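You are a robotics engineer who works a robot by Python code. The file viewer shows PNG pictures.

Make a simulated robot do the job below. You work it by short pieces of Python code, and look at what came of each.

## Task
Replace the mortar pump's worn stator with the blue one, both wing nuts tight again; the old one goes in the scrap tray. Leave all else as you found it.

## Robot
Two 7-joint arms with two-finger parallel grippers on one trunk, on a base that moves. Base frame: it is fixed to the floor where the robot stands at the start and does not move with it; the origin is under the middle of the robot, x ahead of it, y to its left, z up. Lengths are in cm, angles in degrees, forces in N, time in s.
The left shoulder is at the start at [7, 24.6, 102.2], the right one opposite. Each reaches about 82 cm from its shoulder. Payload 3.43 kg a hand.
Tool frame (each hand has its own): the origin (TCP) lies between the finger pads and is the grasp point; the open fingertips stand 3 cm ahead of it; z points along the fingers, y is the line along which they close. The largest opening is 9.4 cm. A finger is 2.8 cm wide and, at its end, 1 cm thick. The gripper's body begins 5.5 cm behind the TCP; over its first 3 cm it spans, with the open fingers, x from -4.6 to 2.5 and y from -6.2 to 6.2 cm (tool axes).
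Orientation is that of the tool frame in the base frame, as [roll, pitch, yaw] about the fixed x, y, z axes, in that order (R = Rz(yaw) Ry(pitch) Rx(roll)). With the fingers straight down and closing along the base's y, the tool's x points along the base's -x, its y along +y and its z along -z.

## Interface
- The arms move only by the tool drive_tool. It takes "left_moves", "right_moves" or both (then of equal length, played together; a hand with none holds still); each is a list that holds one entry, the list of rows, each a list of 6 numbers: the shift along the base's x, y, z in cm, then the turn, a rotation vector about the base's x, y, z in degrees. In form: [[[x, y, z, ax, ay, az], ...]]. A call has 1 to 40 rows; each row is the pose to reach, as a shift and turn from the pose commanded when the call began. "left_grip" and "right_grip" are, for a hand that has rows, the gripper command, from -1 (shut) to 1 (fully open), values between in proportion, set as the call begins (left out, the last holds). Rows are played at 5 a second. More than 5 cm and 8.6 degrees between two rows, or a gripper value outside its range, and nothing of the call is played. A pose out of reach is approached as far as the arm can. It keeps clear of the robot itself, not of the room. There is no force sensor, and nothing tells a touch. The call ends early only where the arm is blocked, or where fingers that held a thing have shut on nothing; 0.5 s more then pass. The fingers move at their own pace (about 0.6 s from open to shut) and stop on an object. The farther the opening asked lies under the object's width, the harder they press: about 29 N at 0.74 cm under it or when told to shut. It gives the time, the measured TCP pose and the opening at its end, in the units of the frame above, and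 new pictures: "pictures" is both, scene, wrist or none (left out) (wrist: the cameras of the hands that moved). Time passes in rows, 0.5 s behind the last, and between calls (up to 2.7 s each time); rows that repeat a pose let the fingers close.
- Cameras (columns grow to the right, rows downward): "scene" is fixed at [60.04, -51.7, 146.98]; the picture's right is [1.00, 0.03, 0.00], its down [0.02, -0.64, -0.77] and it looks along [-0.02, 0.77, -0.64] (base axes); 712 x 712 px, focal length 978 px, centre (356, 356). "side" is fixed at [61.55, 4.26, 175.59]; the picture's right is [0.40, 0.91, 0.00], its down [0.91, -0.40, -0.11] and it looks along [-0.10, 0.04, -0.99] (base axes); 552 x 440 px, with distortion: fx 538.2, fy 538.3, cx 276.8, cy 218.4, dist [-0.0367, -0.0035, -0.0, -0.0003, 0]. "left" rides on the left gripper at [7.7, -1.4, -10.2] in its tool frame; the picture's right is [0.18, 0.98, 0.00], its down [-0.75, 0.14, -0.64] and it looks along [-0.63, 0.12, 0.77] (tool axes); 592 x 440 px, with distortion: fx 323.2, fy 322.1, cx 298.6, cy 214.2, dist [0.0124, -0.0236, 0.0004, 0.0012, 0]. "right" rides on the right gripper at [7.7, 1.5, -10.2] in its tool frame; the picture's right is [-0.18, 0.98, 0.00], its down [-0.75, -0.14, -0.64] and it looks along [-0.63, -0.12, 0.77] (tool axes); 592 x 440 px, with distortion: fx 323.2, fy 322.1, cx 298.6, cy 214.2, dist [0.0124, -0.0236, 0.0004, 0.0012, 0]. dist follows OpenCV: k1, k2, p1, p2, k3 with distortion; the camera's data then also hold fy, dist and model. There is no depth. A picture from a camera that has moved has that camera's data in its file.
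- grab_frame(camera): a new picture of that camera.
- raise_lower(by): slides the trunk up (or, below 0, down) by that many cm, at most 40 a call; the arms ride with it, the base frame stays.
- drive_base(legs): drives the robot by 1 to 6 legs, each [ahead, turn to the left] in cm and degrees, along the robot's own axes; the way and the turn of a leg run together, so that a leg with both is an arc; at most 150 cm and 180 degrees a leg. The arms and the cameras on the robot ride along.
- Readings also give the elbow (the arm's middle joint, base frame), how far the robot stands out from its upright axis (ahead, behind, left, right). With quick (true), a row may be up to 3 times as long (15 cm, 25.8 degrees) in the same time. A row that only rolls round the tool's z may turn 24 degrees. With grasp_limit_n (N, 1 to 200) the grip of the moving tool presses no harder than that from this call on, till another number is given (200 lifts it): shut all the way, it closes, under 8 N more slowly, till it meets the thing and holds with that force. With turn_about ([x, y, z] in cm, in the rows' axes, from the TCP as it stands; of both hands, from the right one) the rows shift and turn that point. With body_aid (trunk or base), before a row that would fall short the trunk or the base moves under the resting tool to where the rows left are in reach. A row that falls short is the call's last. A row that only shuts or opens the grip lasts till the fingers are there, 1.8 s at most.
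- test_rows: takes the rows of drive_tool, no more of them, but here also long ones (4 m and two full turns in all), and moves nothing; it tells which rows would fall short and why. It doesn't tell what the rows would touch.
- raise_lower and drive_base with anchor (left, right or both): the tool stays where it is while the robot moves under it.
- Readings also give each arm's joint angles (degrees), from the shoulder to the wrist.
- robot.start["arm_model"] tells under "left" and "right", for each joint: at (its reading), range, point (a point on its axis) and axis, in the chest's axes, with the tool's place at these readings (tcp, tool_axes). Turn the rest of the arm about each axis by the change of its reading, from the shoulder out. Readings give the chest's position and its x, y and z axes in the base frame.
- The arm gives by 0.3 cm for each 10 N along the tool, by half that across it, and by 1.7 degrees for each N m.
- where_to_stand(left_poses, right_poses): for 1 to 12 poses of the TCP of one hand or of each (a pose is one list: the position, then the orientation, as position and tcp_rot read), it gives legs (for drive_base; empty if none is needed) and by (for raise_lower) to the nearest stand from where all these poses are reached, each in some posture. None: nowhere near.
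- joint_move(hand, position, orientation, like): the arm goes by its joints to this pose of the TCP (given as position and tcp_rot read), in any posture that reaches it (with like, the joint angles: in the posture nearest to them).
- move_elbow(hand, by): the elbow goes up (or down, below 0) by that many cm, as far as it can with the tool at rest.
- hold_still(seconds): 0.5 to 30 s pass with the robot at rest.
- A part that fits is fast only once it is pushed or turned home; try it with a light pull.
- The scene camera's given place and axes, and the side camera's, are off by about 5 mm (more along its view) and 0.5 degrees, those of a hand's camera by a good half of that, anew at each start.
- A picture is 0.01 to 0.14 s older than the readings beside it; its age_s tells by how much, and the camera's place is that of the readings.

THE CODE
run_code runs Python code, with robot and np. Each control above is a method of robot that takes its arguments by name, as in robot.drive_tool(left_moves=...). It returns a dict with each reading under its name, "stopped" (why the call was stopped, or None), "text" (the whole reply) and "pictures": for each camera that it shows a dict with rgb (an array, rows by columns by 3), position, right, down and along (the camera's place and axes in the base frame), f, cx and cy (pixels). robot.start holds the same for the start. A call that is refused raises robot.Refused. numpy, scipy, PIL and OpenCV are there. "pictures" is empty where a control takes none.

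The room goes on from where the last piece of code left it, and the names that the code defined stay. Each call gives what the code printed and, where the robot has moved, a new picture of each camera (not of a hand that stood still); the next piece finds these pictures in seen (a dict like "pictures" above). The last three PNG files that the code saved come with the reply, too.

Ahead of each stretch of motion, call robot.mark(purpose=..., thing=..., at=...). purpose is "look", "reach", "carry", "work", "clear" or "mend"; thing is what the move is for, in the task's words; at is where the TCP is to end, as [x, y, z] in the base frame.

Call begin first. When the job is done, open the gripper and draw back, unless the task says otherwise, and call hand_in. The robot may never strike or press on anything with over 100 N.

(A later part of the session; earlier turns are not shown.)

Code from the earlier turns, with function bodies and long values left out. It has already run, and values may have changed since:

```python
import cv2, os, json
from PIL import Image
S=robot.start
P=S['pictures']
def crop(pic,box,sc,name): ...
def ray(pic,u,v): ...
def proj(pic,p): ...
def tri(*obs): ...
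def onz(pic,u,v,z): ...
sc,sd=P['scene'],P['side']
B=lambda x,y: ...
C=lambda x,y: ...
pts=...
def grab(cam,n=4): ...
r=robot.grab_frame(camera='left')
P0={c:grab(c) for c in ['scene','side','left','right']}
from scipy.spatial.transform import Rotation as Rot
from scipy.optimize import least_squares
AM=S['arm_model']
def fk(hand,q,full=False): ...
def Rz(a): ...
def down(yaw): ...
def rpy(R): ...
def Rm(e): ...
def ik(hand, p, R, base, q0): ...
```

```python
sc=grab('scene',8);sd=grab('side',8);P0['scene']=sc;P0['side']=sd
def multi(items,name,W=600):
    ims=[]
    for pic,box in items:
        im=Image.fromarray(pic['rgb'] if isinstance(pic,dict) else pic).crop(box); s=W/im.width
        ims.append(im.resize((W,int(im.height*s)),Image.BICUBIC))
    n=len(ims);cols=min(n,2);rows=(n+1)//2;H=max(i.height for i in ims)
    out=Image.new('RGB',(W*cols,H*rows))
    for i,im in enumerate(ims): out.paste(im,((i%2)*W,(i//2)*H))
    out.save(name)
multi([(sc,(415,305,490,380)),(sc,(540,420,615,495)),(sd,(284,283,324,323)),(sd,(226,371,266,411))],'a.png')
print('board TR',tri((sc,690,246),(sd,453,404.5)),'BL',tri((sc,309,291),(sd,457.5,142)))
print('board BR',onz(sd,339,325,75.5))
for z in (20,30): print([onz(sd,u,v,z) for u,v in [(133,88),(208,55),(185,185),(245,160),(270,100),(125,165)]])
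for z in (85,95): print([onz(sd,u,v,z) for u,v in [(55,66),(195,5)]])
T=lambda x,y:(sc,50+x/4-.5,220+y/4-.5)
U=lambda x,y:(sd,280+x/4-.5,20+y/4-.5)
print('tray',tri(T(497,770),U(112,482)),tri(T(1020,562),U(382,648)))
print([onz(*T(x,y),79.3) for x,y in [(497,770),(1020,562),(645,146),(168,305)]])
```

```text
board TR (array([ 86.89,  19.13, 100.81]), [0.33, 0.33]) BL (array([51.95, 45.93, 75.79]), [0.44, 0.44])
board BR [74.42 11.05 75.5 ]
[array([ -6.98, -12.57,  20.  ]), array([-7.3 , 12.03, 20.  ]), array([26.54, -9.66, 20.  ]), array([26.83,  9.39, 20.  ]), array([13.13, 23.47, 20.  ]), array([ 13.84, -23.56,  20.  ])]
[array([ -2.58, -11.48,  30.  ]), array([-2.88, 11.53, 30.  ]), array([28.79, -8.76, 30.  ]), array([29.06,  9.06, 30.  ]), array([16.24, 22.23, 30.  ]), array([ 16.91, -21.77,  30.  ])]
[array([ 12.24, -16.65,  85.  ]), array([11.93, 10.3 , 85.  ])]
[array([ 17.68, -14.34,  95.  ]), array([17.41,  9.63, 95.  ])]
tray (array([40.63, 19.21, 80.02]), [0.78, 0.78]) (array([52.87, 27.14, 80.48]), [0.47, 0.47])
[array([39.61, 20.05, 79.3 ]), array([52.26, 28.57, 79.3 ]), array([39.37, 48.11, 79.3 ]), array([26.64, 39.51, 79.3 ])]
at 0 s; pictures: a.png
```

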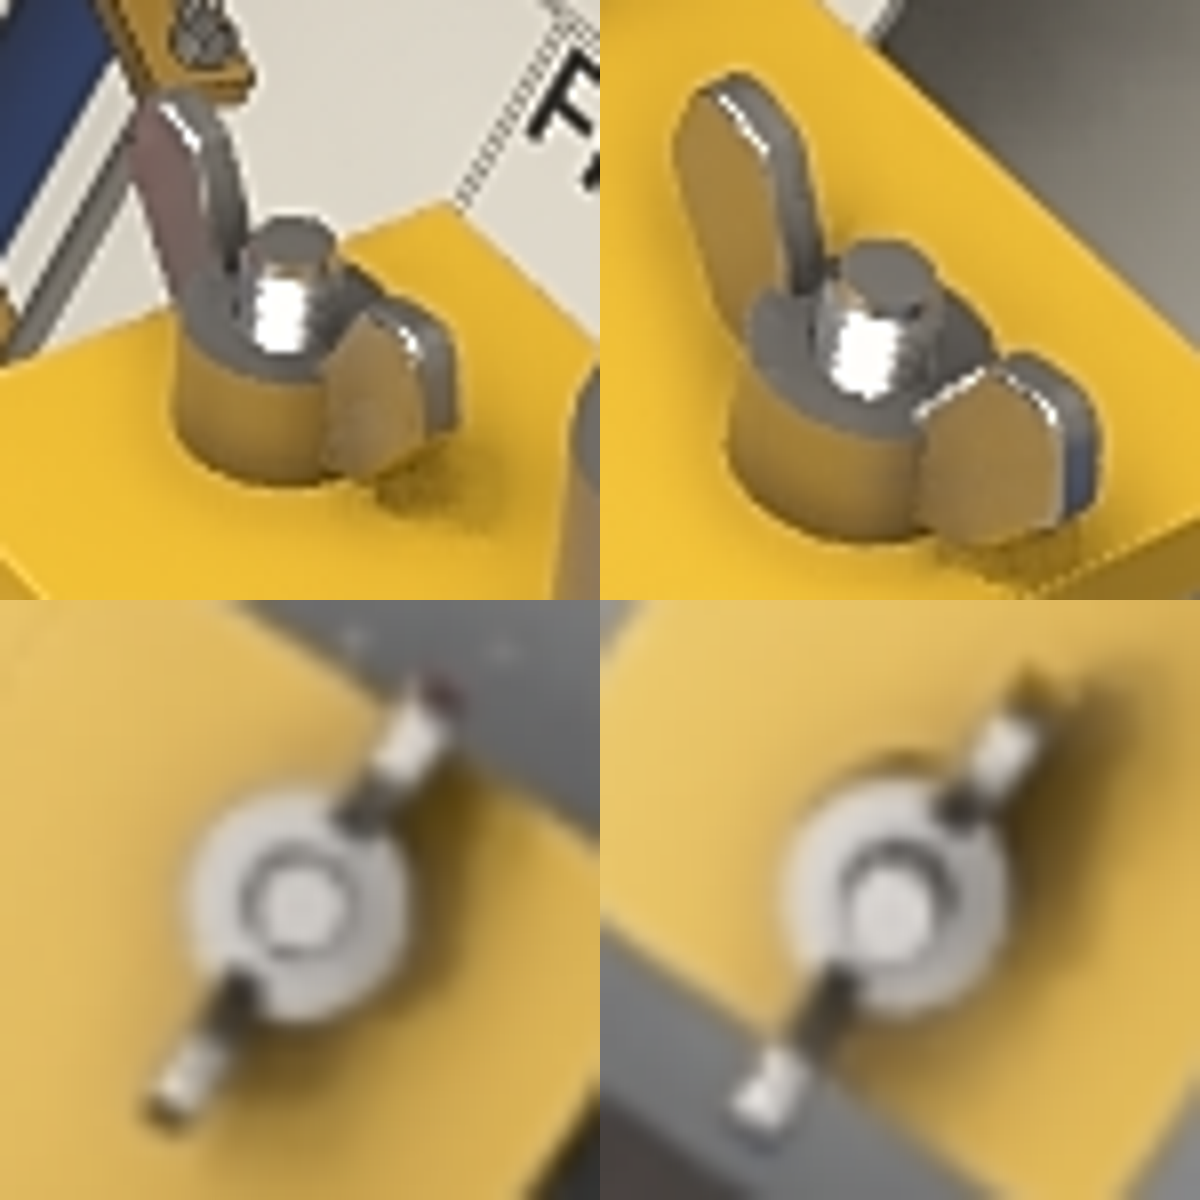

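```python
A0=32.4
eu=np.array([np.cos(np.radians(A0)),np.sin(np.radians(A0)),0]);ev=np.array([-eu[1],eu[0],0]);ez=np.array([0,0,1.])
def tilt(yaw,t): # t>0: fingers lean away from the camera side
    return down(yaw)@Rot.from_euler('y',-t,degrees=True).as_matrix()
print(tilt(180,60).round(2))
seq=[('nut1',(66,6,102),down(122)),('tab1',(57.5,17.6,78.2),down(180)),('tab2',(51.3,12.5,78.2),down(180)),('nut2',(73.6,-6,102),down(122)),('nut2up',(73.6,-6,110),down(122)),
 ('old',(69,-.5,94),tilt(212,60)),('oldup',(69,-.5,116),tilt(212,60)),('mid',(55,14,105),tilt(170,15)),('tray',(42.3,29.8,79),tilt(122,-30)),('mid',(60,14,105),tilt(170,0)),('blue',(84.8,6.8,90),down(122)),('blueup',(82,6,118),down(122)),('over',(70,0,118),down(122))]
for base in [(22,0,0,114),(24,0,0,118),(25,-7,0,114),(26,-8,10,114)]:
    print('base',base);q=AM['left']['at']
    for nm,p,R in seq:
        q,e=ik('left',p,R,base,q);print('  ',nm,q,e)
    print('   right fl',*ik('right',(70,0,103),down(212),base,AM['right']['at']))
print(onz(P0['right'],0,222,74.8))
```

```text
[[-0.5   0.    0.87]
 [ 0.    1.   -0.  ]
 [-0.87  0.   -0.5 ]]
base (22, 0, 0, 114)
   nut1 [156.  -2.  30. 107.   4. -61.  -5.] 0.0
   tab1 [131. -11.   9. 126.  13.  -5.   4.] 0.0
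   tab2 [134. -20.  20. 133.  18.   3.   9.] 0.0
   nut2 [140. -22.  28.  70.  18. -77.  -0.] 0.0
   nut2up [144. -20.  30.  64.  23. -91.   5.] 0.0
   old [132. -23.  46. 102. -66. -90. 172.] 0.7
   oldup [ 152.   -5.   61.  101.  -50. -104.  153.] 0.0
   mid [139.  56.  67. 144. -47. -91. 100.] 0.13
   tray [104.  59.  30. 142. -81. -99.  58.] 0.0
   mid [137.  46.  61. 125. -32. -95.  86.] 0.0
   blue [ 96.   8.  68.  52. -45. -92.  10.] 0.0
   blueup [ 120.    2.   73.   40.  -12. -130.   25.] 0.0
   over [ 130.   12.   75.   75.  -12. -117.   41.] 0.0
   right fl [131.   9.  55.  90. -23. -83.  52.] 0.0
base (24, 0, 0, 118)
   nut1 [154.  -3.  30. 112.  -1. -52.  -5.] 0.0
   tab1 [123. -12.   8. 125.   9.   3.   4.] 0.0
   tab2 [124. -22.  18. 131.  15.  11.   8.] 0.0
   nut2 [140. -22.  29.  77.  14. -68.  -1.] 0.0
   nut2up [146. -19.  32.  73.  19. -81.   3.] 0.0
   old [127. -23.  45. 101. -68. -91. 172.] 3.01
   oldup [ 150.   -7.   61.  107.  -51. -104.  160.] 0.0
   mid [127.  53.  71. 144. -53. -92. 105.] 2.62
   tray [ 93.  57.  32. 138. -90. -96.  60.] 0.0
   mid [129.  49.  63. 131. -41. -93.  91.] 0.0
   blue [ 91.  12.  70.  58. -53. -88.  13.] 0.0
   blueup [ 119.   11.   74.   58.  -20. -120.   28.] 0.0
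   over [ 128.   15.   76.   86.  -18. -110.   44.] 0.0
   right fl [129.   9.  54.  96. -29. -76.  54.] 0.0
base (25, -7, 0, 114)
   nut1 [163.   8.  25. 120.  -4. -58.  -8.] 0.0
   tab1 [131.   0.   0. 133.   2.   3.  -3.] 0.0
   tab2 [131.  -9.  10. 142.   7.  14.  -0.] 0.0
   nut2 [149. -12.  29.  90.  12. -67.  -6.] 0.0
   nut2up [154.  -9.  31.  85.  17. -81.  -1.] 0.0
   old [147. -23.  42. 118. -68. -74. 172.] 1.81
   oldup [168.   1.  54. 118. -50. -90. 148.] 0.0
   mid [ 151.   71.   56.  144.  -38. -101.   89.] 3.97
   tray [ 109.   94.   21.  144.  -93. -116.   42.] 0.76
   mid [ 145.   63.   54.  134.  -32. -103.   85.] 0.0
   blue [100.  24.  66.  72. -49. -88.  11.] 0.0
   blueup [ 127.   20.   68.   63.  -13. -123.   24.] 0.0
   over [ 137.   26.   70.   92.  -11. -113.   39.] 0.0
   right fl [131.  -2.  58.  85. -19. -82.  56.] 0.0
base (26, -8, 10, 114)
   nut1 [158.   3.  32. 113.  -2. -60. -11.] 0.0
   tab1 [131.  -8.   6. 127.   5.  -4.  -3.] 0.0
   tab2 [133. -15.  15. 137.   8.   7.  -0.] 0.0
   nut2 [146. -19.  34.  81.  13. -71.  -7.] 0.0
   nut2up [151. -16.  37.  76.  19. -85.  -2.] 0.0
   old [141. -23.  48. 114. -74. -81. 172.] 1.31
   oldup [159.   0.  63. 114. -55. -95. 148.] 0.0
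   mid [141.  63.  64. 144. -44. -93.  84.] 1.39
   tray [ 110.   70.   24.  141.  -88. -105.   41.] 0.0
   mid [140.  49.  57. 128. -32. -95.  75.] 0.0
   blue [ 98.   8.  66.  58. -45. -89.   5.] 0.0
   blueup [ 123.    5.   71.   49.  -11. -125.   18.] 0.0
   over [ 134.   15.   74.   84.  -10. -113.   33.] 0.0
   right fl [136.   9.  54.  97. -22. -78.  63.] 0.0
[ 52.34 -67.44  74.8 ]
at 0 s; pictures: none, as the robot has not moved
```

```python
base=(22,0,0,114);q=[134,-20,20,133,18,-3,9]
for nm,p,R in [('pre',(58,2,96),tilt(70,-35)),('pre2',(63,-4,96),tilt(32,-65)),('old',(69,-.5,94),tilt(32,-65)),('oldup',(69,-.5,116),tilt(32,-65)),('mid',(57,10,105),tilt(0,-25)),('mid',(48,22,92),tilt(-40,10)),('tray',(42.3,29.8,79),tilt(-58,25)),('mid',(60,14,105),tilt(20,0)),('blue',(84.8,6.8,90),down(122))]:
    q,e=ik('left',p,R,base,q);print('  ',nm,q,e)
robot.mark(purpose='reach',thing='mortar pump',at=[72.4,26.2,113.6])
r=robot.raise_lower(by=12);print(r['text'])
V1={c:grab(c) for c in ['scene','side','left','right']};r1=r
r=robot.drive_base(legs=[[22,0]]);print(r['text'])
V2={c:grab(c) for c in ['scene','side','left','right']};r2=r
```

```text
pre [153. -23.  48. 108. -17. -77. -10.] 0.0
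   pre2 [ 124.  -23.   58.  103.  -58. -120.   11.] 0.0
   old [ 118.  -16.   52.  101.  -71. -115.    5.] 0.0
   oldup [ 139.   -1.   70.  103.  -54. -126.  -13.] 0.0
   mid [ 120.   46.   84.  142.  -58. -104.  -52.] 0.0
   mid [  95.   69.   76.  144.  -51. -113. -108.] 2.52
   tray [  76.   76.   58.  144.  -86. -113. -125.] 0.2
   mid [ 122.   50.   75.  125.  -34. -106.  -55.] 0.0
   blue [100.   6.  59.  52. -37. -87.   6.] 0.0
t: 2.1
left_position: [50.35, 26.26, 113.59]
left_tcp_rot: [-180.0, 0.0, 179.9]
left_finger_gap: 9.4
left_joint angles: [163.8, 3.4, 0.3, 93.4, 20.4, -83.4, 24.5]
left_elbow: [17.94, 26.26, 141.21]
right_position: [33.67, -12.29, 117.78]
right_tcp_rot: [180.0, 0.1, -179.9]
right_finger_gap: 9.39
right_joint angles: [169.6, 34.1, 48.9, 118.7, 0.2, -99.1, 85.8]
right_elbow: [13.52, -38.95, 138.24]
trunk travel left (down, up): [-72.2, 11.8]
robot x, y, heading: [0.02, -0.04, 0.1]
stands out: [56.0, 27.2, 32.5, 46.6]
chest position: [0.01, -0.12, 114.31]
chest axes: [[1.0, 0.0, -0.0005], [0.0, 1.0, 0.0], [0.0005, 0.0, 1.0]]
t: 4.4
left_position: [72.0, 26.01, 113.66]
left_tcp_rot: [-180.0, 0.1, 179.8]
left_finger_gap: 9.4
left_joint angles: [163.9, 3.5, 0.3, 93.4, 20.5, -83.5, 24.6]
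left_elbow: [39.69, 26.44, 141.26]
right_position: [55.1, -12.47, 117.84]
right_tcp_rot: [-180.0, 0.0, 179.8]
right_finger_gap: 9.39
right_joint angles: [169.6, 34.1, 48.9, 118.7, 0.2, -99.2, 85.8]
right_elbow: [34.84, -38.99, 138.51]
trunk travel left (down, up): [-72.1, 11.9]
robot x, y, heading: [21.47, -0.22, 0.0]
stands out: [55.8, 27.2, 32.5, 46.6]
chest position: [21.61, -0.1, 114.13]
chest axes: [[1.0, -0.0041, 0.0009], [0.0041, 1.0, 0.0], [-0.0009, 0.0, 1.0]]
at 4 s; pictures: scene, right, left, side
```

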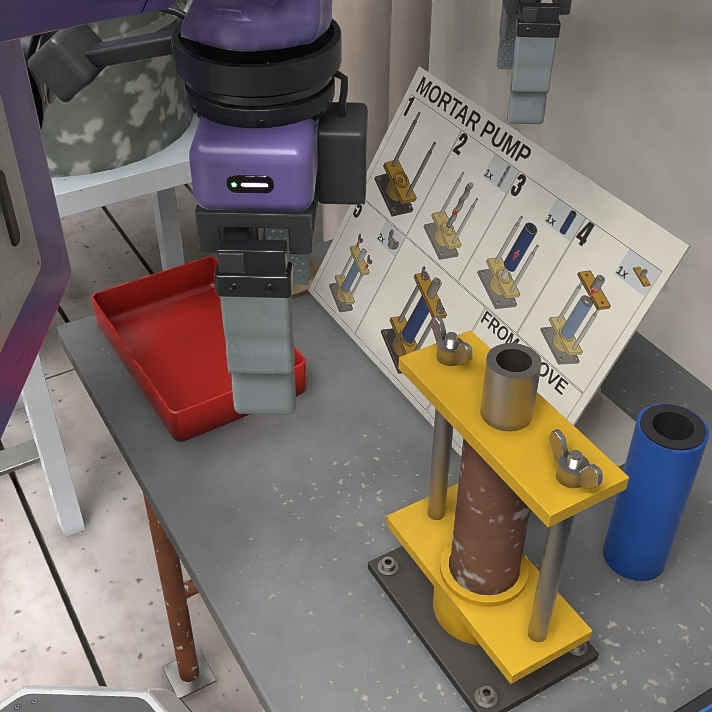

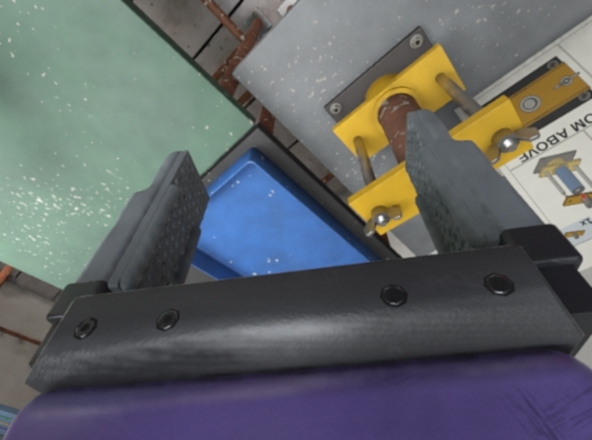

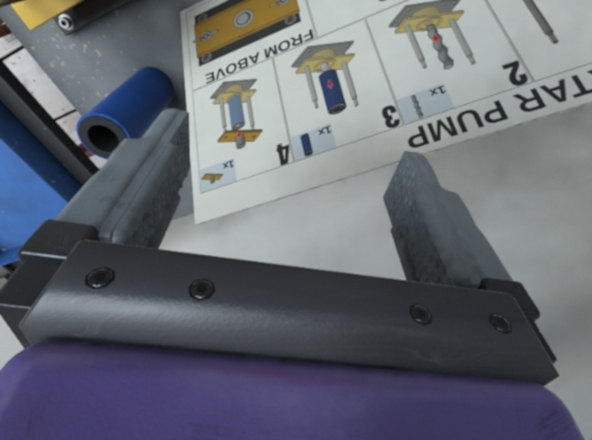

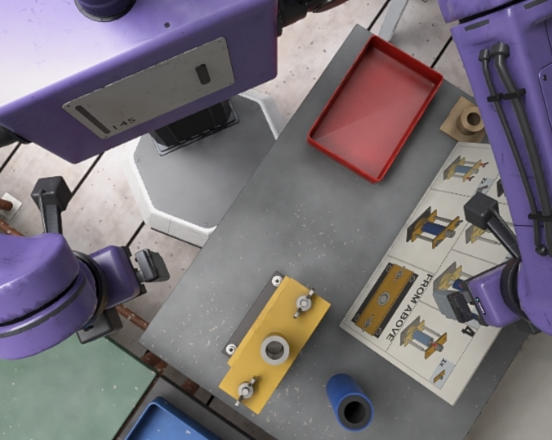

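```python
crop(V2['right'],(310,10,570,250),4.5,'a.png')
crop(V2['left'],(0,0,280,240),4,'b.png')
multi([(V1['left'],(0,0,592,440)),(V1['right'],(0,0,592,440)),(V1['scene'],(0,0,712,530)),(V1['side'],(0,0,552,440))],'c.png')
```

```text
at 4 s; pictures: a.png, b.png, c.png
```

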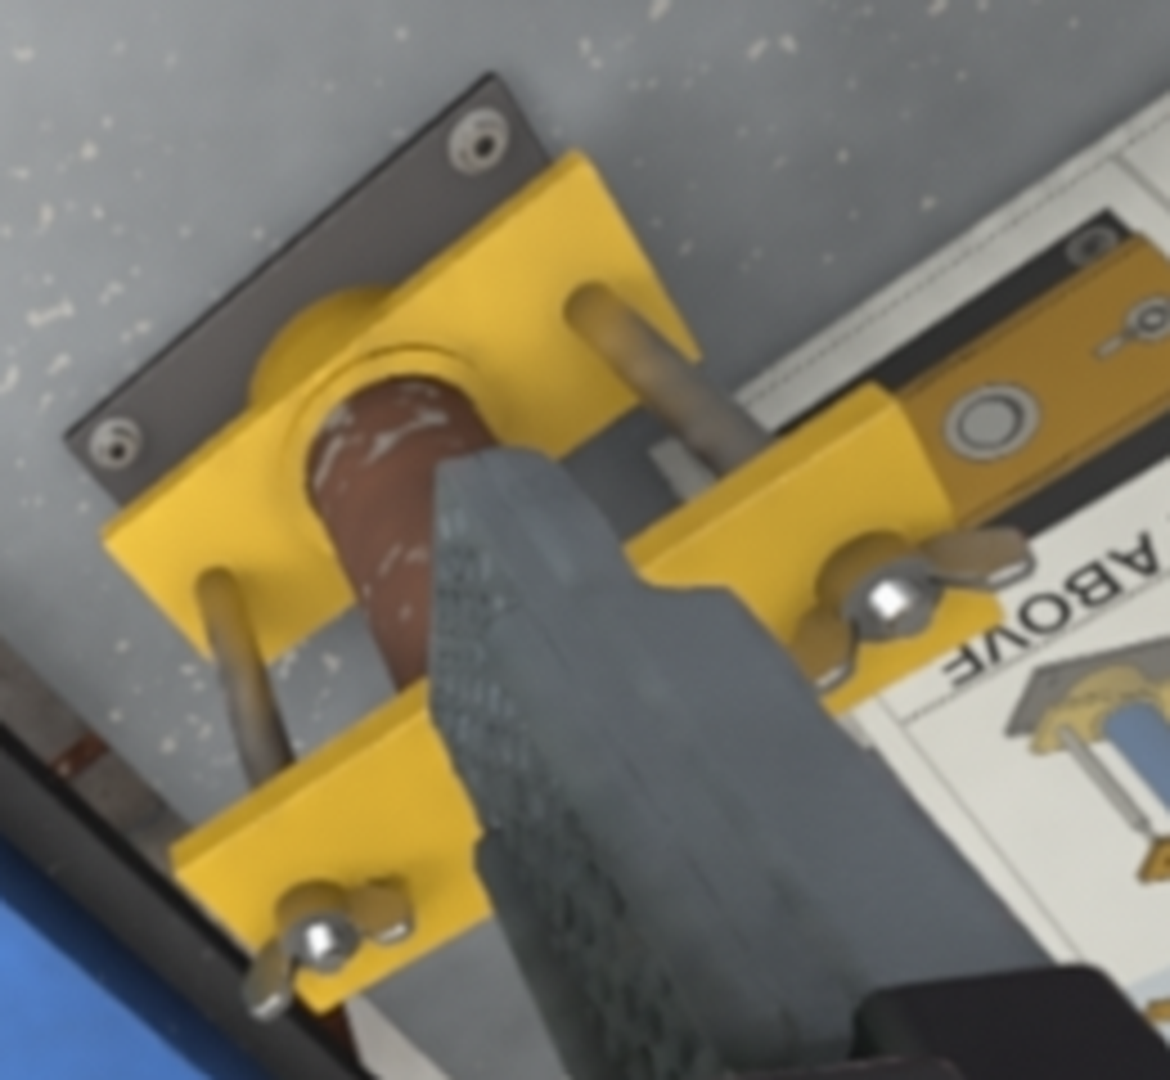

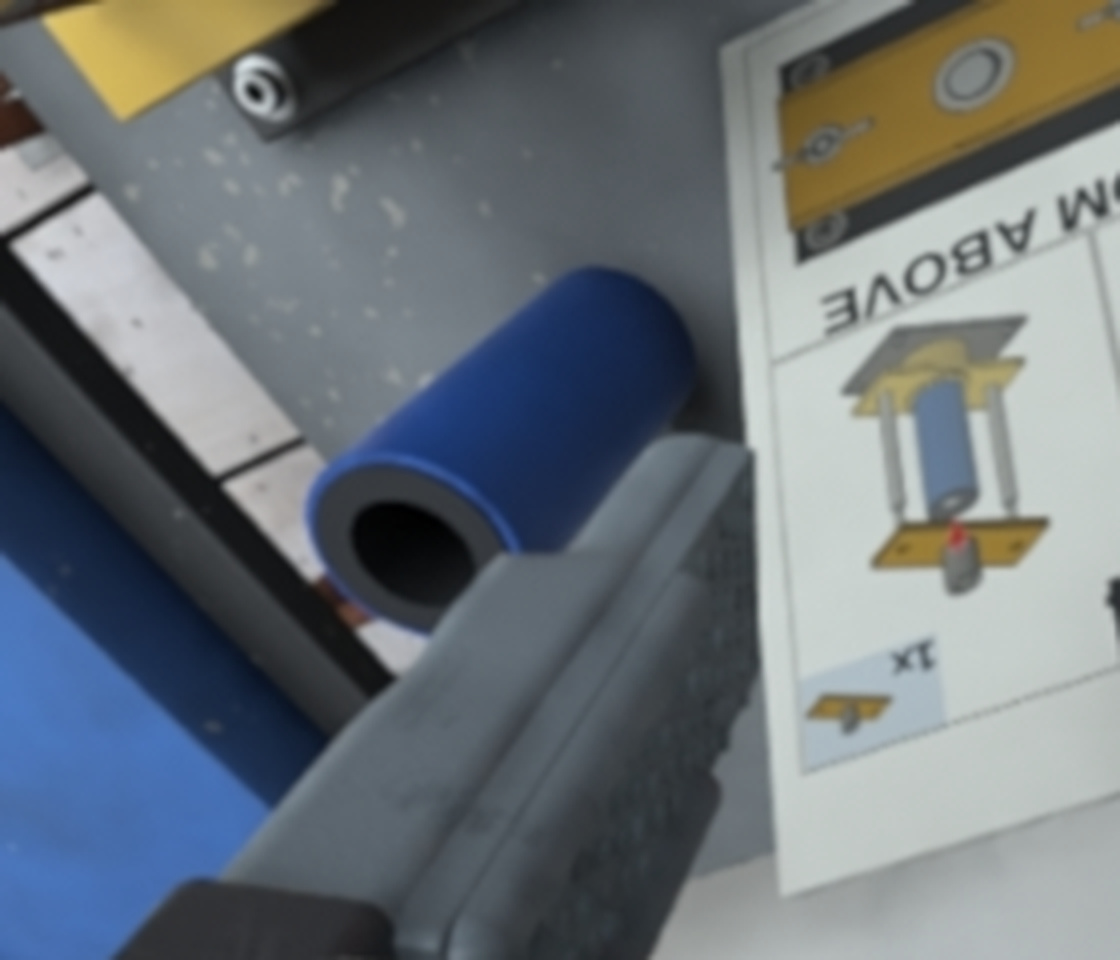

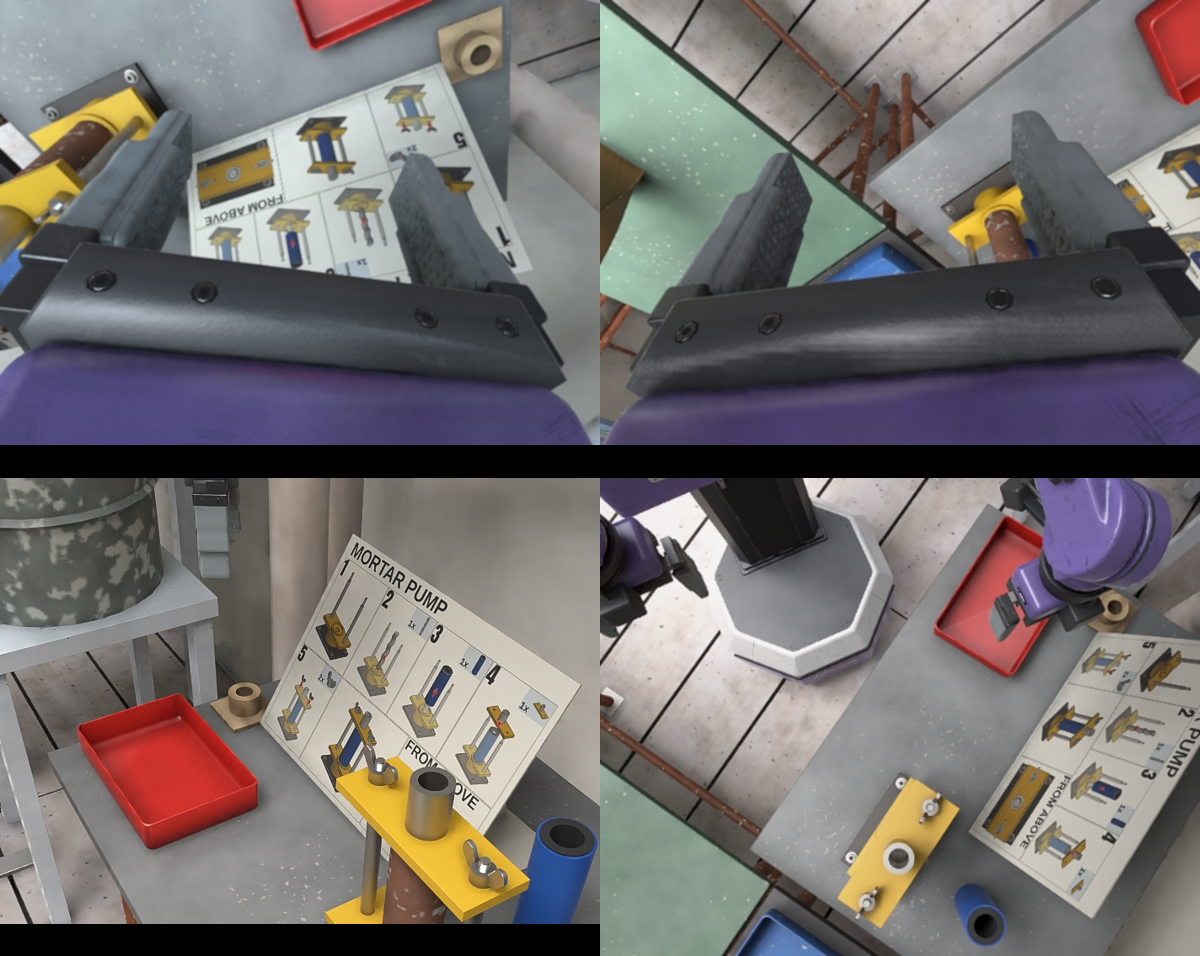

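```python
crop(V1['left'],(0,40,280,280),4,'a.png')
multi([(V2['scene'],(215,330,315,430)),(V2['scene'],(480,40,580,140)),(P0['scene'],(215,160,315,260)),(V1['scene'],(205,35,305,135))],'b.png')
multi([(V1['left'],(410,0,510,100)),(V1['right'],(320,160,420,260)),(V2['side'],(425,80,505,160)),(V2['side'],(330,275,410,355))],'c.png')
```

```text
at 4 s; pictures: a.png, b.png, c.png
```

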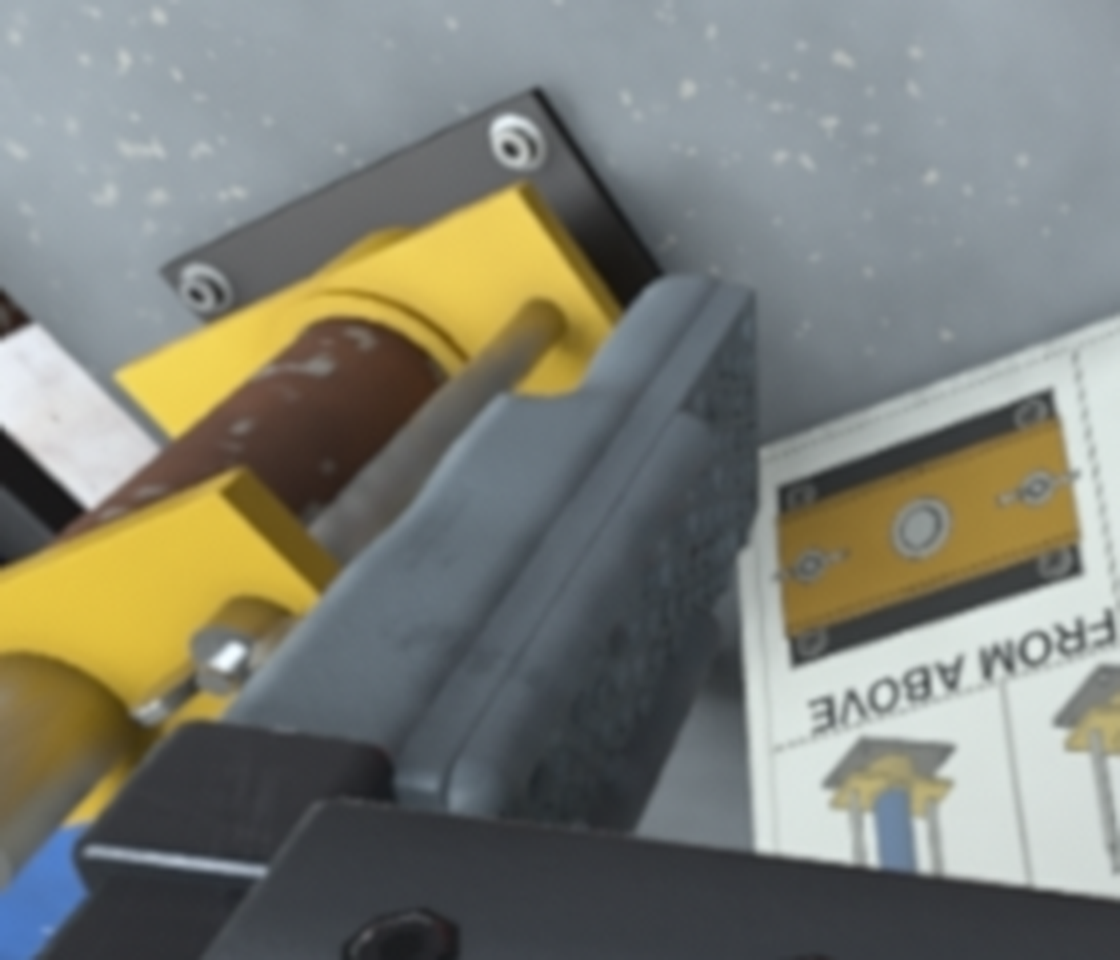

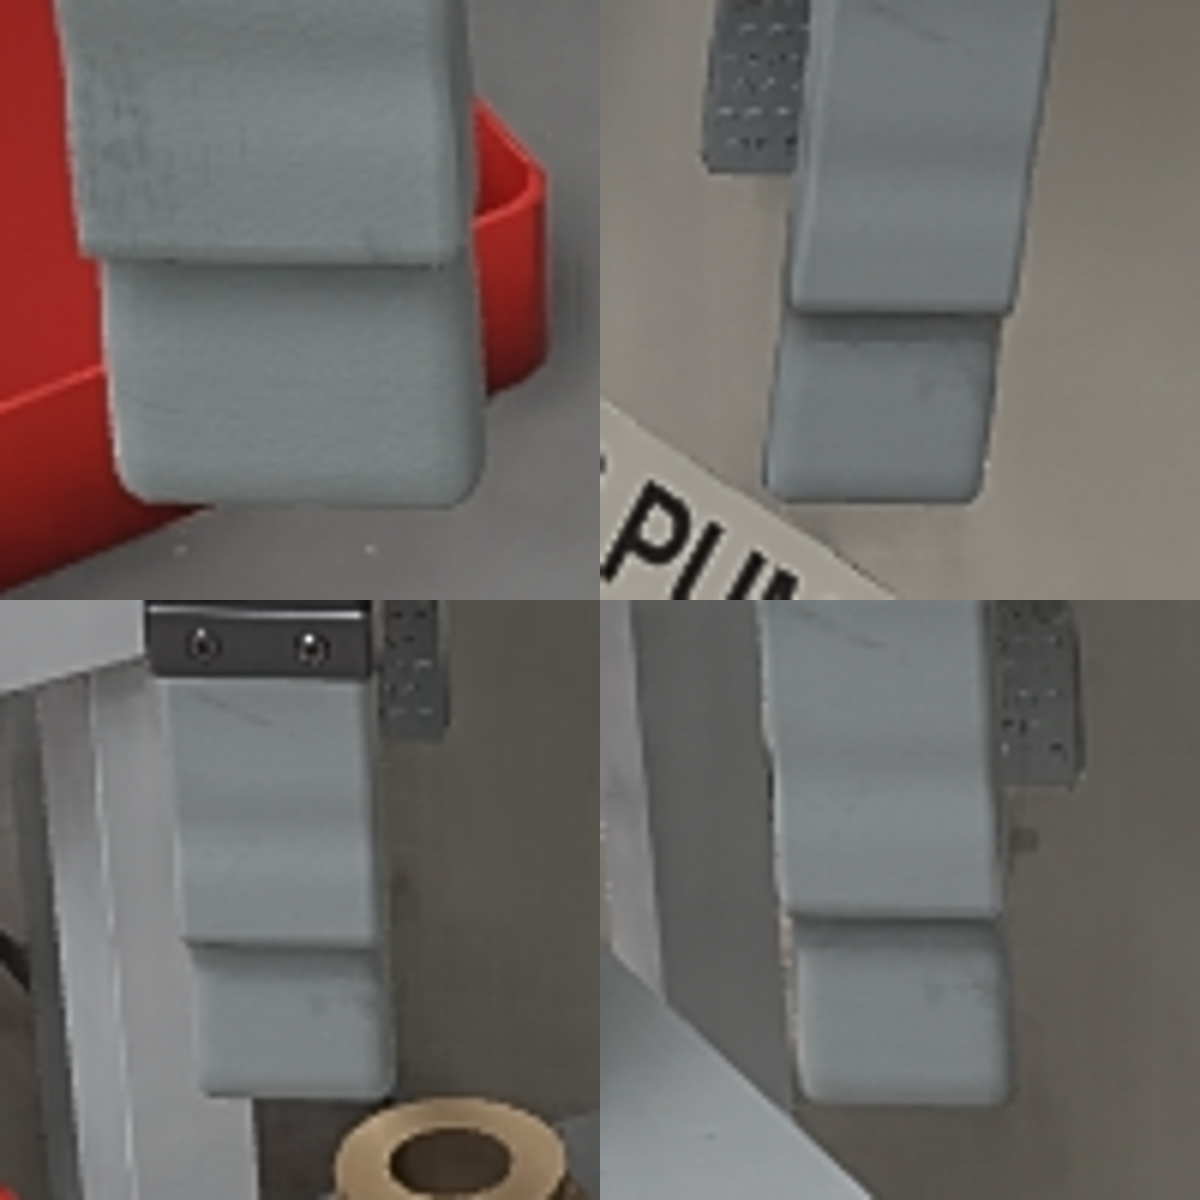

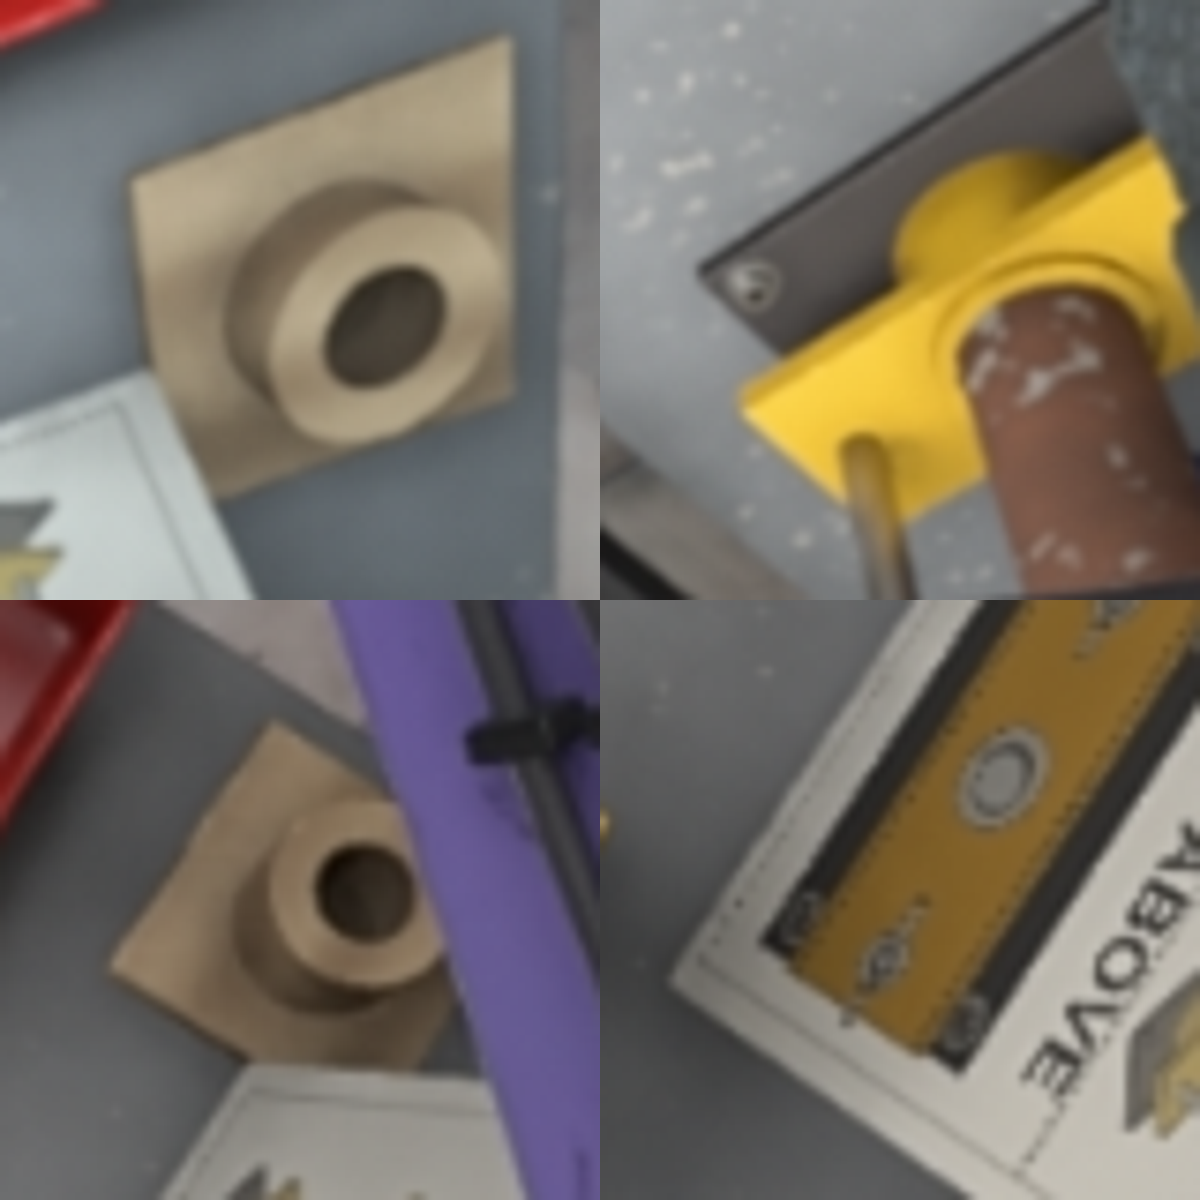

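```python
views={'sc':('scene',sc),'sd':('side',sd),'L0':('left',P0['left']),'R0':('right',P0['right']),'L1':('left',V1['left']),'R1':('right',V1['right']),'L2':('left',V2['left']),'R2':('right',V2['right'])}
OBS=[]
def add(view,x0,y0,s,d,w=1.):
    for k,(x,y) in d.items(): OBS.append((view,k,x0+x/s-.5,y0+y/s-.5,w))
add('sc',350,300,3,{'stud1':(304,106),'stud2':(677,463),'outlet':(492,181),'fl_a':(148,175),'fl_b':(363,91),'fl_c':(836,533),'fl_d':(599,650),'blue':(969,378),'bolt_a':(114,786),'bolt_d':(409,1177),'base_a':(55,786),'low_a':(108,650),'low_d':(486,1128),'low_c':(727,992),'base_c':(745,1061)})
add('sd',200,120,3.5,{'stud1':(364,642),'stud2':(160,951),'outlet':(262,806),'fl_a':(320,554),'fl_b':(459,646),'fl_c':(207,1029),'fl_d':(66,933),'blue':(543,1022),'bolt_a':(270,563),'bolt_d':(108,804),'base_a':(269,528),'low_a':(301,546),'low_d':(96,853),'bTR':(886,997)})
add('sd',425,0,7.5,{'hold':(365,893),'h1':(110,968),'h2':(273,720),'bBL':(245,1066)})
add('sd',330-80,275-80,7.5,{'bBR':(667,981),'bO':(1003,777)})
add('sc',50,220,4,{'hold':(960,134),'h1':(913,320),'h2':(797,189),'bBL':(1034,283)})
add('sc',300,60,3,{'bTR':(1169,558)})
add('L0',0,0,4,{'bolt_a':(346,442),'low_a':(338,502),'base_a':(374,371),'bO':(864,886)})
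add('L0',270,0,4,{'hold':(1008,343),'h1':(790,214),'h2':(1115,100),'bBL':(793,367)})
add('L1',0,40,4,{'bolt_a':(511,148),'bolt_d':(197,293),'low_a':(514,188),'low_d':(113,377),'base_a':(533,91),'base_d':(159,272),'fl_a':(220,486),'bO':(920,527)})
add('L1',410,0,6,{'hold':(385,326),'h1':(132,183),'h2':(513,36),'bBL':(150,369)})
add('L2',0,0,4,{'bolt_c':(254,92),'low_c':(122,122),'bBR':(722,48),'bTR':(781,896),'bO':(973,75),'blue':(412,553)})
add('R0',140,80,4,{'bolt_d':(852,684),'base_d':(811,667)})
add('R1',320-100,160,6,{'bolt_d':(757,291),'base_d':(699,275),'low_d':(741,407)})
add('R2',310,10,4.5,{'bolt_a':(484,146),'bolt_d':(117,450),'base_a':(496,76),'base_d':(65,440),'low_a':(587,161),'low_d':(105,544),'low_b':(703,357),'fl_a':(894,399),'fl_d':(174,874),'fl_c':(322,1015),'bO':(991,422)})
PM0=dict(cx=69.6,cy=0,ang=32.4,s=7.13,zs=100.9,zo=103.7,fw=3.4,fl=9.1,zf=98.6,zl=80.6,bw=3.4,bl=7.5,zb=76.6,pw=4.5,pl=8.7,zp=75.7,dx=0,dy=0,da=0)
FREE={'blue':(84.8,6.8,91.4),'bTR':(86.9,19.1,100.8),'hold':(49,49,79),'h1':(49,44,75.5),'h2':(45,50,75.5),'bBL':(52,46,75.8),'bBR':(74.4,11,75.5),'bO':(73,19,80)}
SG={'a':(-1,1),'b':(1,1),'c':(1,-1),'d':(-1,-1)}
KNOWN={}
def mpoint(k,m,fr):
    if k in fr: return fr[k]
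    if k in KNOWN: return KNOWN[k](m)
    R=Rz(m['ang']);c=np.array([m['cx'],m['cy'],0])
    if k=='stud1': return c+R@[0,m['s'],m['zs']]
    if k=='stud2': return c+R@[0,-m['s'],m['zs']]
    if k=='outlet': return c+[m['dx'],m['dy'],m['zo']]
    n,s=k.split('_');a,b=SG[s]
    if n=='fl': return c+[m['dx'],m['dy'],0]+Rz(m['ang']+m['da'])@[a*m['fw'],b*m['fl'],m['zf']]
    w,l,z={'low':('fw','fl','zl'),'bolt':('bw','bl','zb'),'base':('pw','pl','zp')}[n]
    return c+R@[a*m[w],b*m[l],m[z]]
def corr(pic,e):
    R=np.array([pic['right'],pic['down'],pic['along']]).T
    u,_,vt=np.linalg.svd(R);R=u@vt
    R2=R@Rot.from_rotvec(np.radians(e[3:6])).as_matrix()
    p=dict(pic);p['position']=np.array(pic['position'])+R@e[:3];p['right'],p['down'],p['along']=R2.T
    return p
CAMS=['scene','side','left','right']
PRI={'dx':(0,.05),'dy':(0,.05),'da':(0,.3)}
def bundle(show=1.2):
    global CE,M,FR,VE
    hv=[v for v in views if views[v][0] in('left','right')]
    mk=list(PM0);fk_=list(FREE)
    x0=np.r_[np.zeros(24+6*len(hv)),[PM0[k] for k in mk],np.ravel([FREE[k] for k in fk_])]
    def un(x):
        ce={c:x[6*i:6*i+6] for i,c in enumerate(CAMS)};ve={v:x[24+6*i:30+6*i] for i,v in enumerate(hv)}
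        o=24+6*len(hv);m=dict(zip(mk,x[o:o+len(mk)]));fr=dict(zip(fk_,x[o+len(mk):].reshape(-1,3)))
        return ce,ve,m,fr
    def f(x):
        ce,ve,m,fr=un(x);pc={v:corr(p,ce[c]+(ve[v] if v in ve else 0)) for v,(c,p) in views.items()}
        mp={k:mpoint(k,m,fr) for k in set(o[1] for o in OBS)}
        res=[(proj(pc[v],mp[k])-[a,b])*w/.4 for v,k,a,b,w in OBS]
        for c in CAMS: res.append(ce[c]/(np.array([.35,.35,.6,.35,.35,.35]) if c in CAMS[:2] else np.array([.2,.2,.25,.2,.2,.2])))
        for v in hv: res.append(ve[v]/np.array([.07]*3+[.07]*3))
        res.append([(m[k]-a)/b for k,(a,b) in PRI.items()])
        return np.concatenate(res)
    s=least_squares(f,x0,loss='soft_l1',f_scale=2)
    CE,VE,M,FR=un(s.x);sig=un(np.sqrt(np.diag(np.linalg.inv(s.jac.T@s.jac))))
    PM0.update(M);FREE.update(FR)
    for c in CAMS: print(c,CE[c].round(2),sig[0][c].round(2))
    print({k:(round(float(M[k]),2),round(float(sig[2][k]),2)) for k in M});print({k:v.round(2) for k,v in FR.items()})
    rr=s.fun[:2*len(OBS)].reshape(-1,2)*.4;print('rms',np.sqrt((rr**2).mean()))
    for o,e in zip(OBS,rr):
        if np.hypot(*e)>show: print(o[:2],e.round(1))
    print('studs',mpoint('stud1',M,FR).round(2),mpoint('stud2',M,FR).round(2))
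bundle()
def cc(cam,pic): return corr(pic,CE[cam])
def tool(r,h): return np.array(r[h+'_position']),Rm(r[h+'_tcp_rot'])
for rr,h,(x0,y0) in [(r2,'right',(215,330)),(r2,'left',(380,40)),(S,'left',(215,60)),(r1,'left',(105,-65))]:
    p,R=tool(rr,h)
    print(((proj(cc('scene',sc),[p+R@np.array(a) for a in [(1.4,-5.5,3),(-1.4,-5.5,3),(1.4,4.7,3),(-1.4,4.7,3)]])+.5-[x0,y0])*6).round().tolist())
for h in ['left','right']:
    p,R=tool(r2,h);print((proj(cc(h,V2[h]),[p+R@np.array(a) for a in [(1.4,-4.7,3),(-1.4,-4.7,3),(1.4,4.7,3),(-1.4,4.7,3)]])+.5).round(1).tolist())
```

```text
scene [-0.04  0.12 -0.37 -0.35  0.47 -0.12] [0.21 0.22 0.26 0.13 0.11 0.11]
side [-0.26 -0.2  -0.19  0.02  0.11  0.52] [0.21 0.2  0.26 0.1  0.11 0.14]
left [ 0.22  0.35  0.08 -0.3   0.18 -0.07] [0.18 0.2  0.18 0.16 0.14 0.11]
right [-0.16 -0.17  0.11 -0.67  0.08  0.03] [0.17 0.17 0.17 0.15 0.13 0.13]
{'cx': (70.01, 0.18), 'cy': (-0.16, 0.17), 'ang': (31.85, 0.15), 's': (7.23, 0.03), 'zs': (100.37, 0.19), 'zo': (103.12, 0.19), 'fw': (3.66, 0.03), 'fl': (9.23, 0.04), 'zf': (98.01, 0.2), 'zl': (79.63, 0.24), 'bw': (4.65, 0.03), 'bl': (7.54, 0.03), 'zb': (75.62, 0.25), 'pw': (5.84, 0.04), 'pl': (9.0, 0.04), 'zp': (74.71, 0.25), 'dx': (0.11, 0.03), 'dy': (0.11, 0.04), 'da': (-0.34, 0.18)}
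{'blue': array([85.13,  6.4 , 90.94]), 'bTR': array([ 87.28,  18.76, 100.45]), 'hold': array([49.8 , 50.05, 77.61]), 'h1': array([48.57, 44.58, 74.37]), 'h2': array([44.32, 51.41, 74.41]), 'bBL': array([52.25, 46.76, 74.3 ]), 'bBR': array([74.35, 10.84, 74.37]), 'bO': array([72.63, 19.68, 80.01])}
rms 1.0046659805901665
('sc', 'fl_a') [-2.3  0.4]
('sc', 'fl_b') [ 3.2 -0.8]
('sc', 'fl_c') [ 3.3 -1.2]
('sc', 'fl_d') [-2.6  1.1]
('sc', 'low_a') [ 2.5 -0.5]
('sc', 'low_d') [ 3.1 -0.8]
('sc', 'low_c') [-4.4  3.3]
('sc', 'base_c') [-1.7  0.9]
('sd', 'fl_a') [-0.6 -1.6]
('sd', 'fl_b') [2.1 1. ]
('sd', 'fl_c') [1.5 1.2]
('sd', 'fl_d') [-1.1 -1.2]
('sd', 'low_d') [1.1 0.6]
('L0', 'low_a') [2.2 2.1]
('L1', 'low_a') [2.2 1.4]
('L1', 'low_d') [2.3 0.3]
('L1', 'fl_a') [-0.8 -1.6]
('L2', 'low_c') [-0.9 -3.1]
('R2', 'low_b') [-2.1 -2.8]
('R2', 'fl_d') [-0.9 -1.3]
studs [ 66.19   5.99 100.37] [ 73.83  -6.3  100.37]
[[128.0, 477.0], [477.0, 485.0], [259.0, -273.0], [559.0, -267.0]]
[[751.0, 504.0], [960.0, 508.0], [689.0, 184.0], [879.0, 187.0]]
[[194.0, 1099.0], [383.0, 1103.0], [264.0, 748.0], [437.0, 751.0]]
[[795.0, 1103.0], [1002.0, 1107.0], [876.0, 788.0], [1064.0, 791.0]]
[[189.2, 105.1], [190.9, 161.9], [401.1, 142.5], [379.8, 191.5]]
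[[193.3, 150.6], [215.0, 198.7], [407.0, 113.7], [405.0, 169.7]]
at 4 s; pictures: none, as the robot has not moved
```

```python
PM0.update(lw=3.9,ll=9.2)
for s_,(a_,b_) in SG.items():
    KNOWN['low_'+s_]=(lambda a,b:(lambda m:np.array([m['cx'],m['cy'],0])+Rz(m['ang'])@[a*m['lw'],b*m['ll'],m['zl']]))(a_,b_)
bundle(0.9)
for rr,h,(x0,y0) in [(r2,'right',(215,330)),(r2,'left',(380,40)),(S,'left',(215,60)),(r1,'left',(105,-65))]:
    p,R=tool(rr,h)
    print(((proj(cc('scene',sc),[p+R@np.array(a) for a in [(1.4,-5.5,3),(-1.4,-5.5,3),(1.4,4.7,3),(-1.4,4.7,3)]])+.5-[x0,y0])*6).round().tolist())
for h in ['left','right']:
    p,R=tool(r2,h);print((proj(cc(h,V2[h]),[p+R@np.array(a) for a in [(1.4,-4.7,3),(-1.4,-4.7,3),(1.4,4.7,3),(-1.4,4.7,3)]])+.5).round(1).tolist())
def circ(c,r,n=48,R=np.eye(3)):
    t=np.linspace(0,2*np.pi,n);return np.array(c)+np.c_[r*np.cos(t),r*np.sin(t),0*t]@R.T
def over(pic,box,curves,W=600):
    im=Image.fromarray(pic['rgb']).crop(box);s=W/im.width
    a=np.array(im.resize((W,int(im.height*s)),Image.BICUBIC))
    cols=[(255,0,0),(0,255,0),(0,255,255),(255,0,255),(255,255,255),(0,0,255)]
    for i,c in enumerate(curves):
        uv=(np.atleast_2d(proj(pic,c))+.5-box[:2])*s-.5
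        for x,y in uv:
            if abs(x)<5000 and abs(y)<5000: cv2.circle(a,(int(round(x)),int(round(y))),1 if len(uv)>8 else 3,cols[i%6],-1)
    return (a,(0,0,a.shape[1],a.shape[0]))
s1=mpoint('stud1',M,FR);s2=mpoint('stud2',M,FR);zf=M['zf']
def nutc(s): return [circ([*s[:2],zf],1.2),circ([*s[:2],zf+1.2],1.05),circ(s,.4)]
c=np.array([M['cx'],M['cy']]);b=FR['blue']
multi([over(cc('scene',sc),(540,420,615,495),nutc(s2)),over(cc('scene',sc),(470,335,570,435),[circ([*c,zf],1.9),circ([*c,M['zo']],1.9)]),
over(cc('scene',sc),(420,520,550,650),[circ([*c,M['zl']+.6],2.8),circ([*c,M['zl']+.6],3.7),circ([*c,M['zl']],3.7)]),over(cc('scene',sc),(522,395,712,585),[circ(b,2.8),circ(b,1.6),circ([*b[:2],73.9],2.8)])],'a.png')
for nm,pa in [('n1',[(284+440/15,283+(690-600)/15),(284+165/15,283+(1115-600)/15)]),('n2',[(226+(1035-600)/15,371+(690-600)/15),(226+(755-600)/15,371+(1125-600)/15)])]:
    a,b_=[onz(cc('side',sd),u-.5,v-.5,zf+2) for u,v in pa];print(nm,a,b_,np.linalg.norm(a-b_),np.degrees(np.arctan2(*(a-b_)[1::-1])))
```

```text
scene [-0.1   0.04 -0.39 -0.51  0.32 -0.05] [0.19 0.2  0.25 0.1  0.1  0.1 ]
side [-0.15 -0.25 -0.18  0.16 -0.07  0.54] [0.19 0.19 0.24 0.09 0.1  0.13]
left [ 0.13  0.16  0.08 -0.04  0.38 -0.11] [0.17 0.16 0.17 0.11 0.14 0.11]
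right [-0.09 -0.06  0.13 -0.18 -0.11  0.01] [0.16 0.15 0.17 0.12 0.12 0.12]
{'cx': (69.8, 0.17), 'cy': (-0.16, 0.16), 'ang': (31.78, 0.14), 's': (7.25, 0.03), 'zs': (100.19, 0.18), 'zo': (103.04, 0.18), 'fw': (3.42, 0.02), 'fl': (9.22, 0.03), 'zf': (97.89, 0.18), 'zl': (79.54, 0.22), 'bw': (4.77, 0.03), 'bl': (7.54, 0.03), 'zb': (75.37, 0.23), 'pw': (5.96, 0.03), 'pl': (9.01, 0.04), 'zp': (74.41, 0.23), 'dx': (0.03, 0.02), 'dy': (0.01, 0.03), 'da': (-0.03, 0.1), 'lw': (4.04, 0.02), 'll': (9.24, 0.03)}
{'blue': array([84.92,  6.44, 90.64]), 'bTR': array([ 87.04,  18.79, 100.2 ]), 'hold': array([49.41, 50.12, 77.25]), 'h1': array([48.17, 44.61, 74.02]), 'h2': array([43.88, 51.52, 74.01]), 'bBL': array([51.86, 46.8 , 73.94]), 'bBR': array([74.11, 10.8 , 73.9 ]), 'bO': array([72.37, 19.65, 79.65])}
rms 0.2568311576596815
('R2', 'low_a') [-0.4 -0.9]
studs [ 65.98   6.   100.19] [ 73.62  -6.32 100.19]
[[152.0, 471.0], [501.0, 479.0], [281.0, -280.0], [581.0, -274.0]]
[[771.0, 491.0], [980.0, 494.0], [708.0, 170.0], [898.0, 173.0]]
[[214.0, 1089.0], [402.0, 1092.0], [282.0, 737.0], [455.0, 740.0]]
[[814.0, 1093.0], [1020.0, 1096.0], [894.0, 777.0], [1082.0, 779.0]]
[[190.4, 111.1], [191.7, 167.4], [401.8, 148.4], [380.4, 196.8]]
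[[193.2, 151.0], [214.9, 199.3], [406.6, 113.9], [405.0, 170.1]]
n1 [64.74  8.   99.89] [67.24  4.04 99.89] 4.683118619040094 122.26475572111065
n2 [72.37 -4.37 99.89] [74.88 -8.3  99.89] 4.663153439465611 122.56542868533595
at 4 s; pictures: a.png
```

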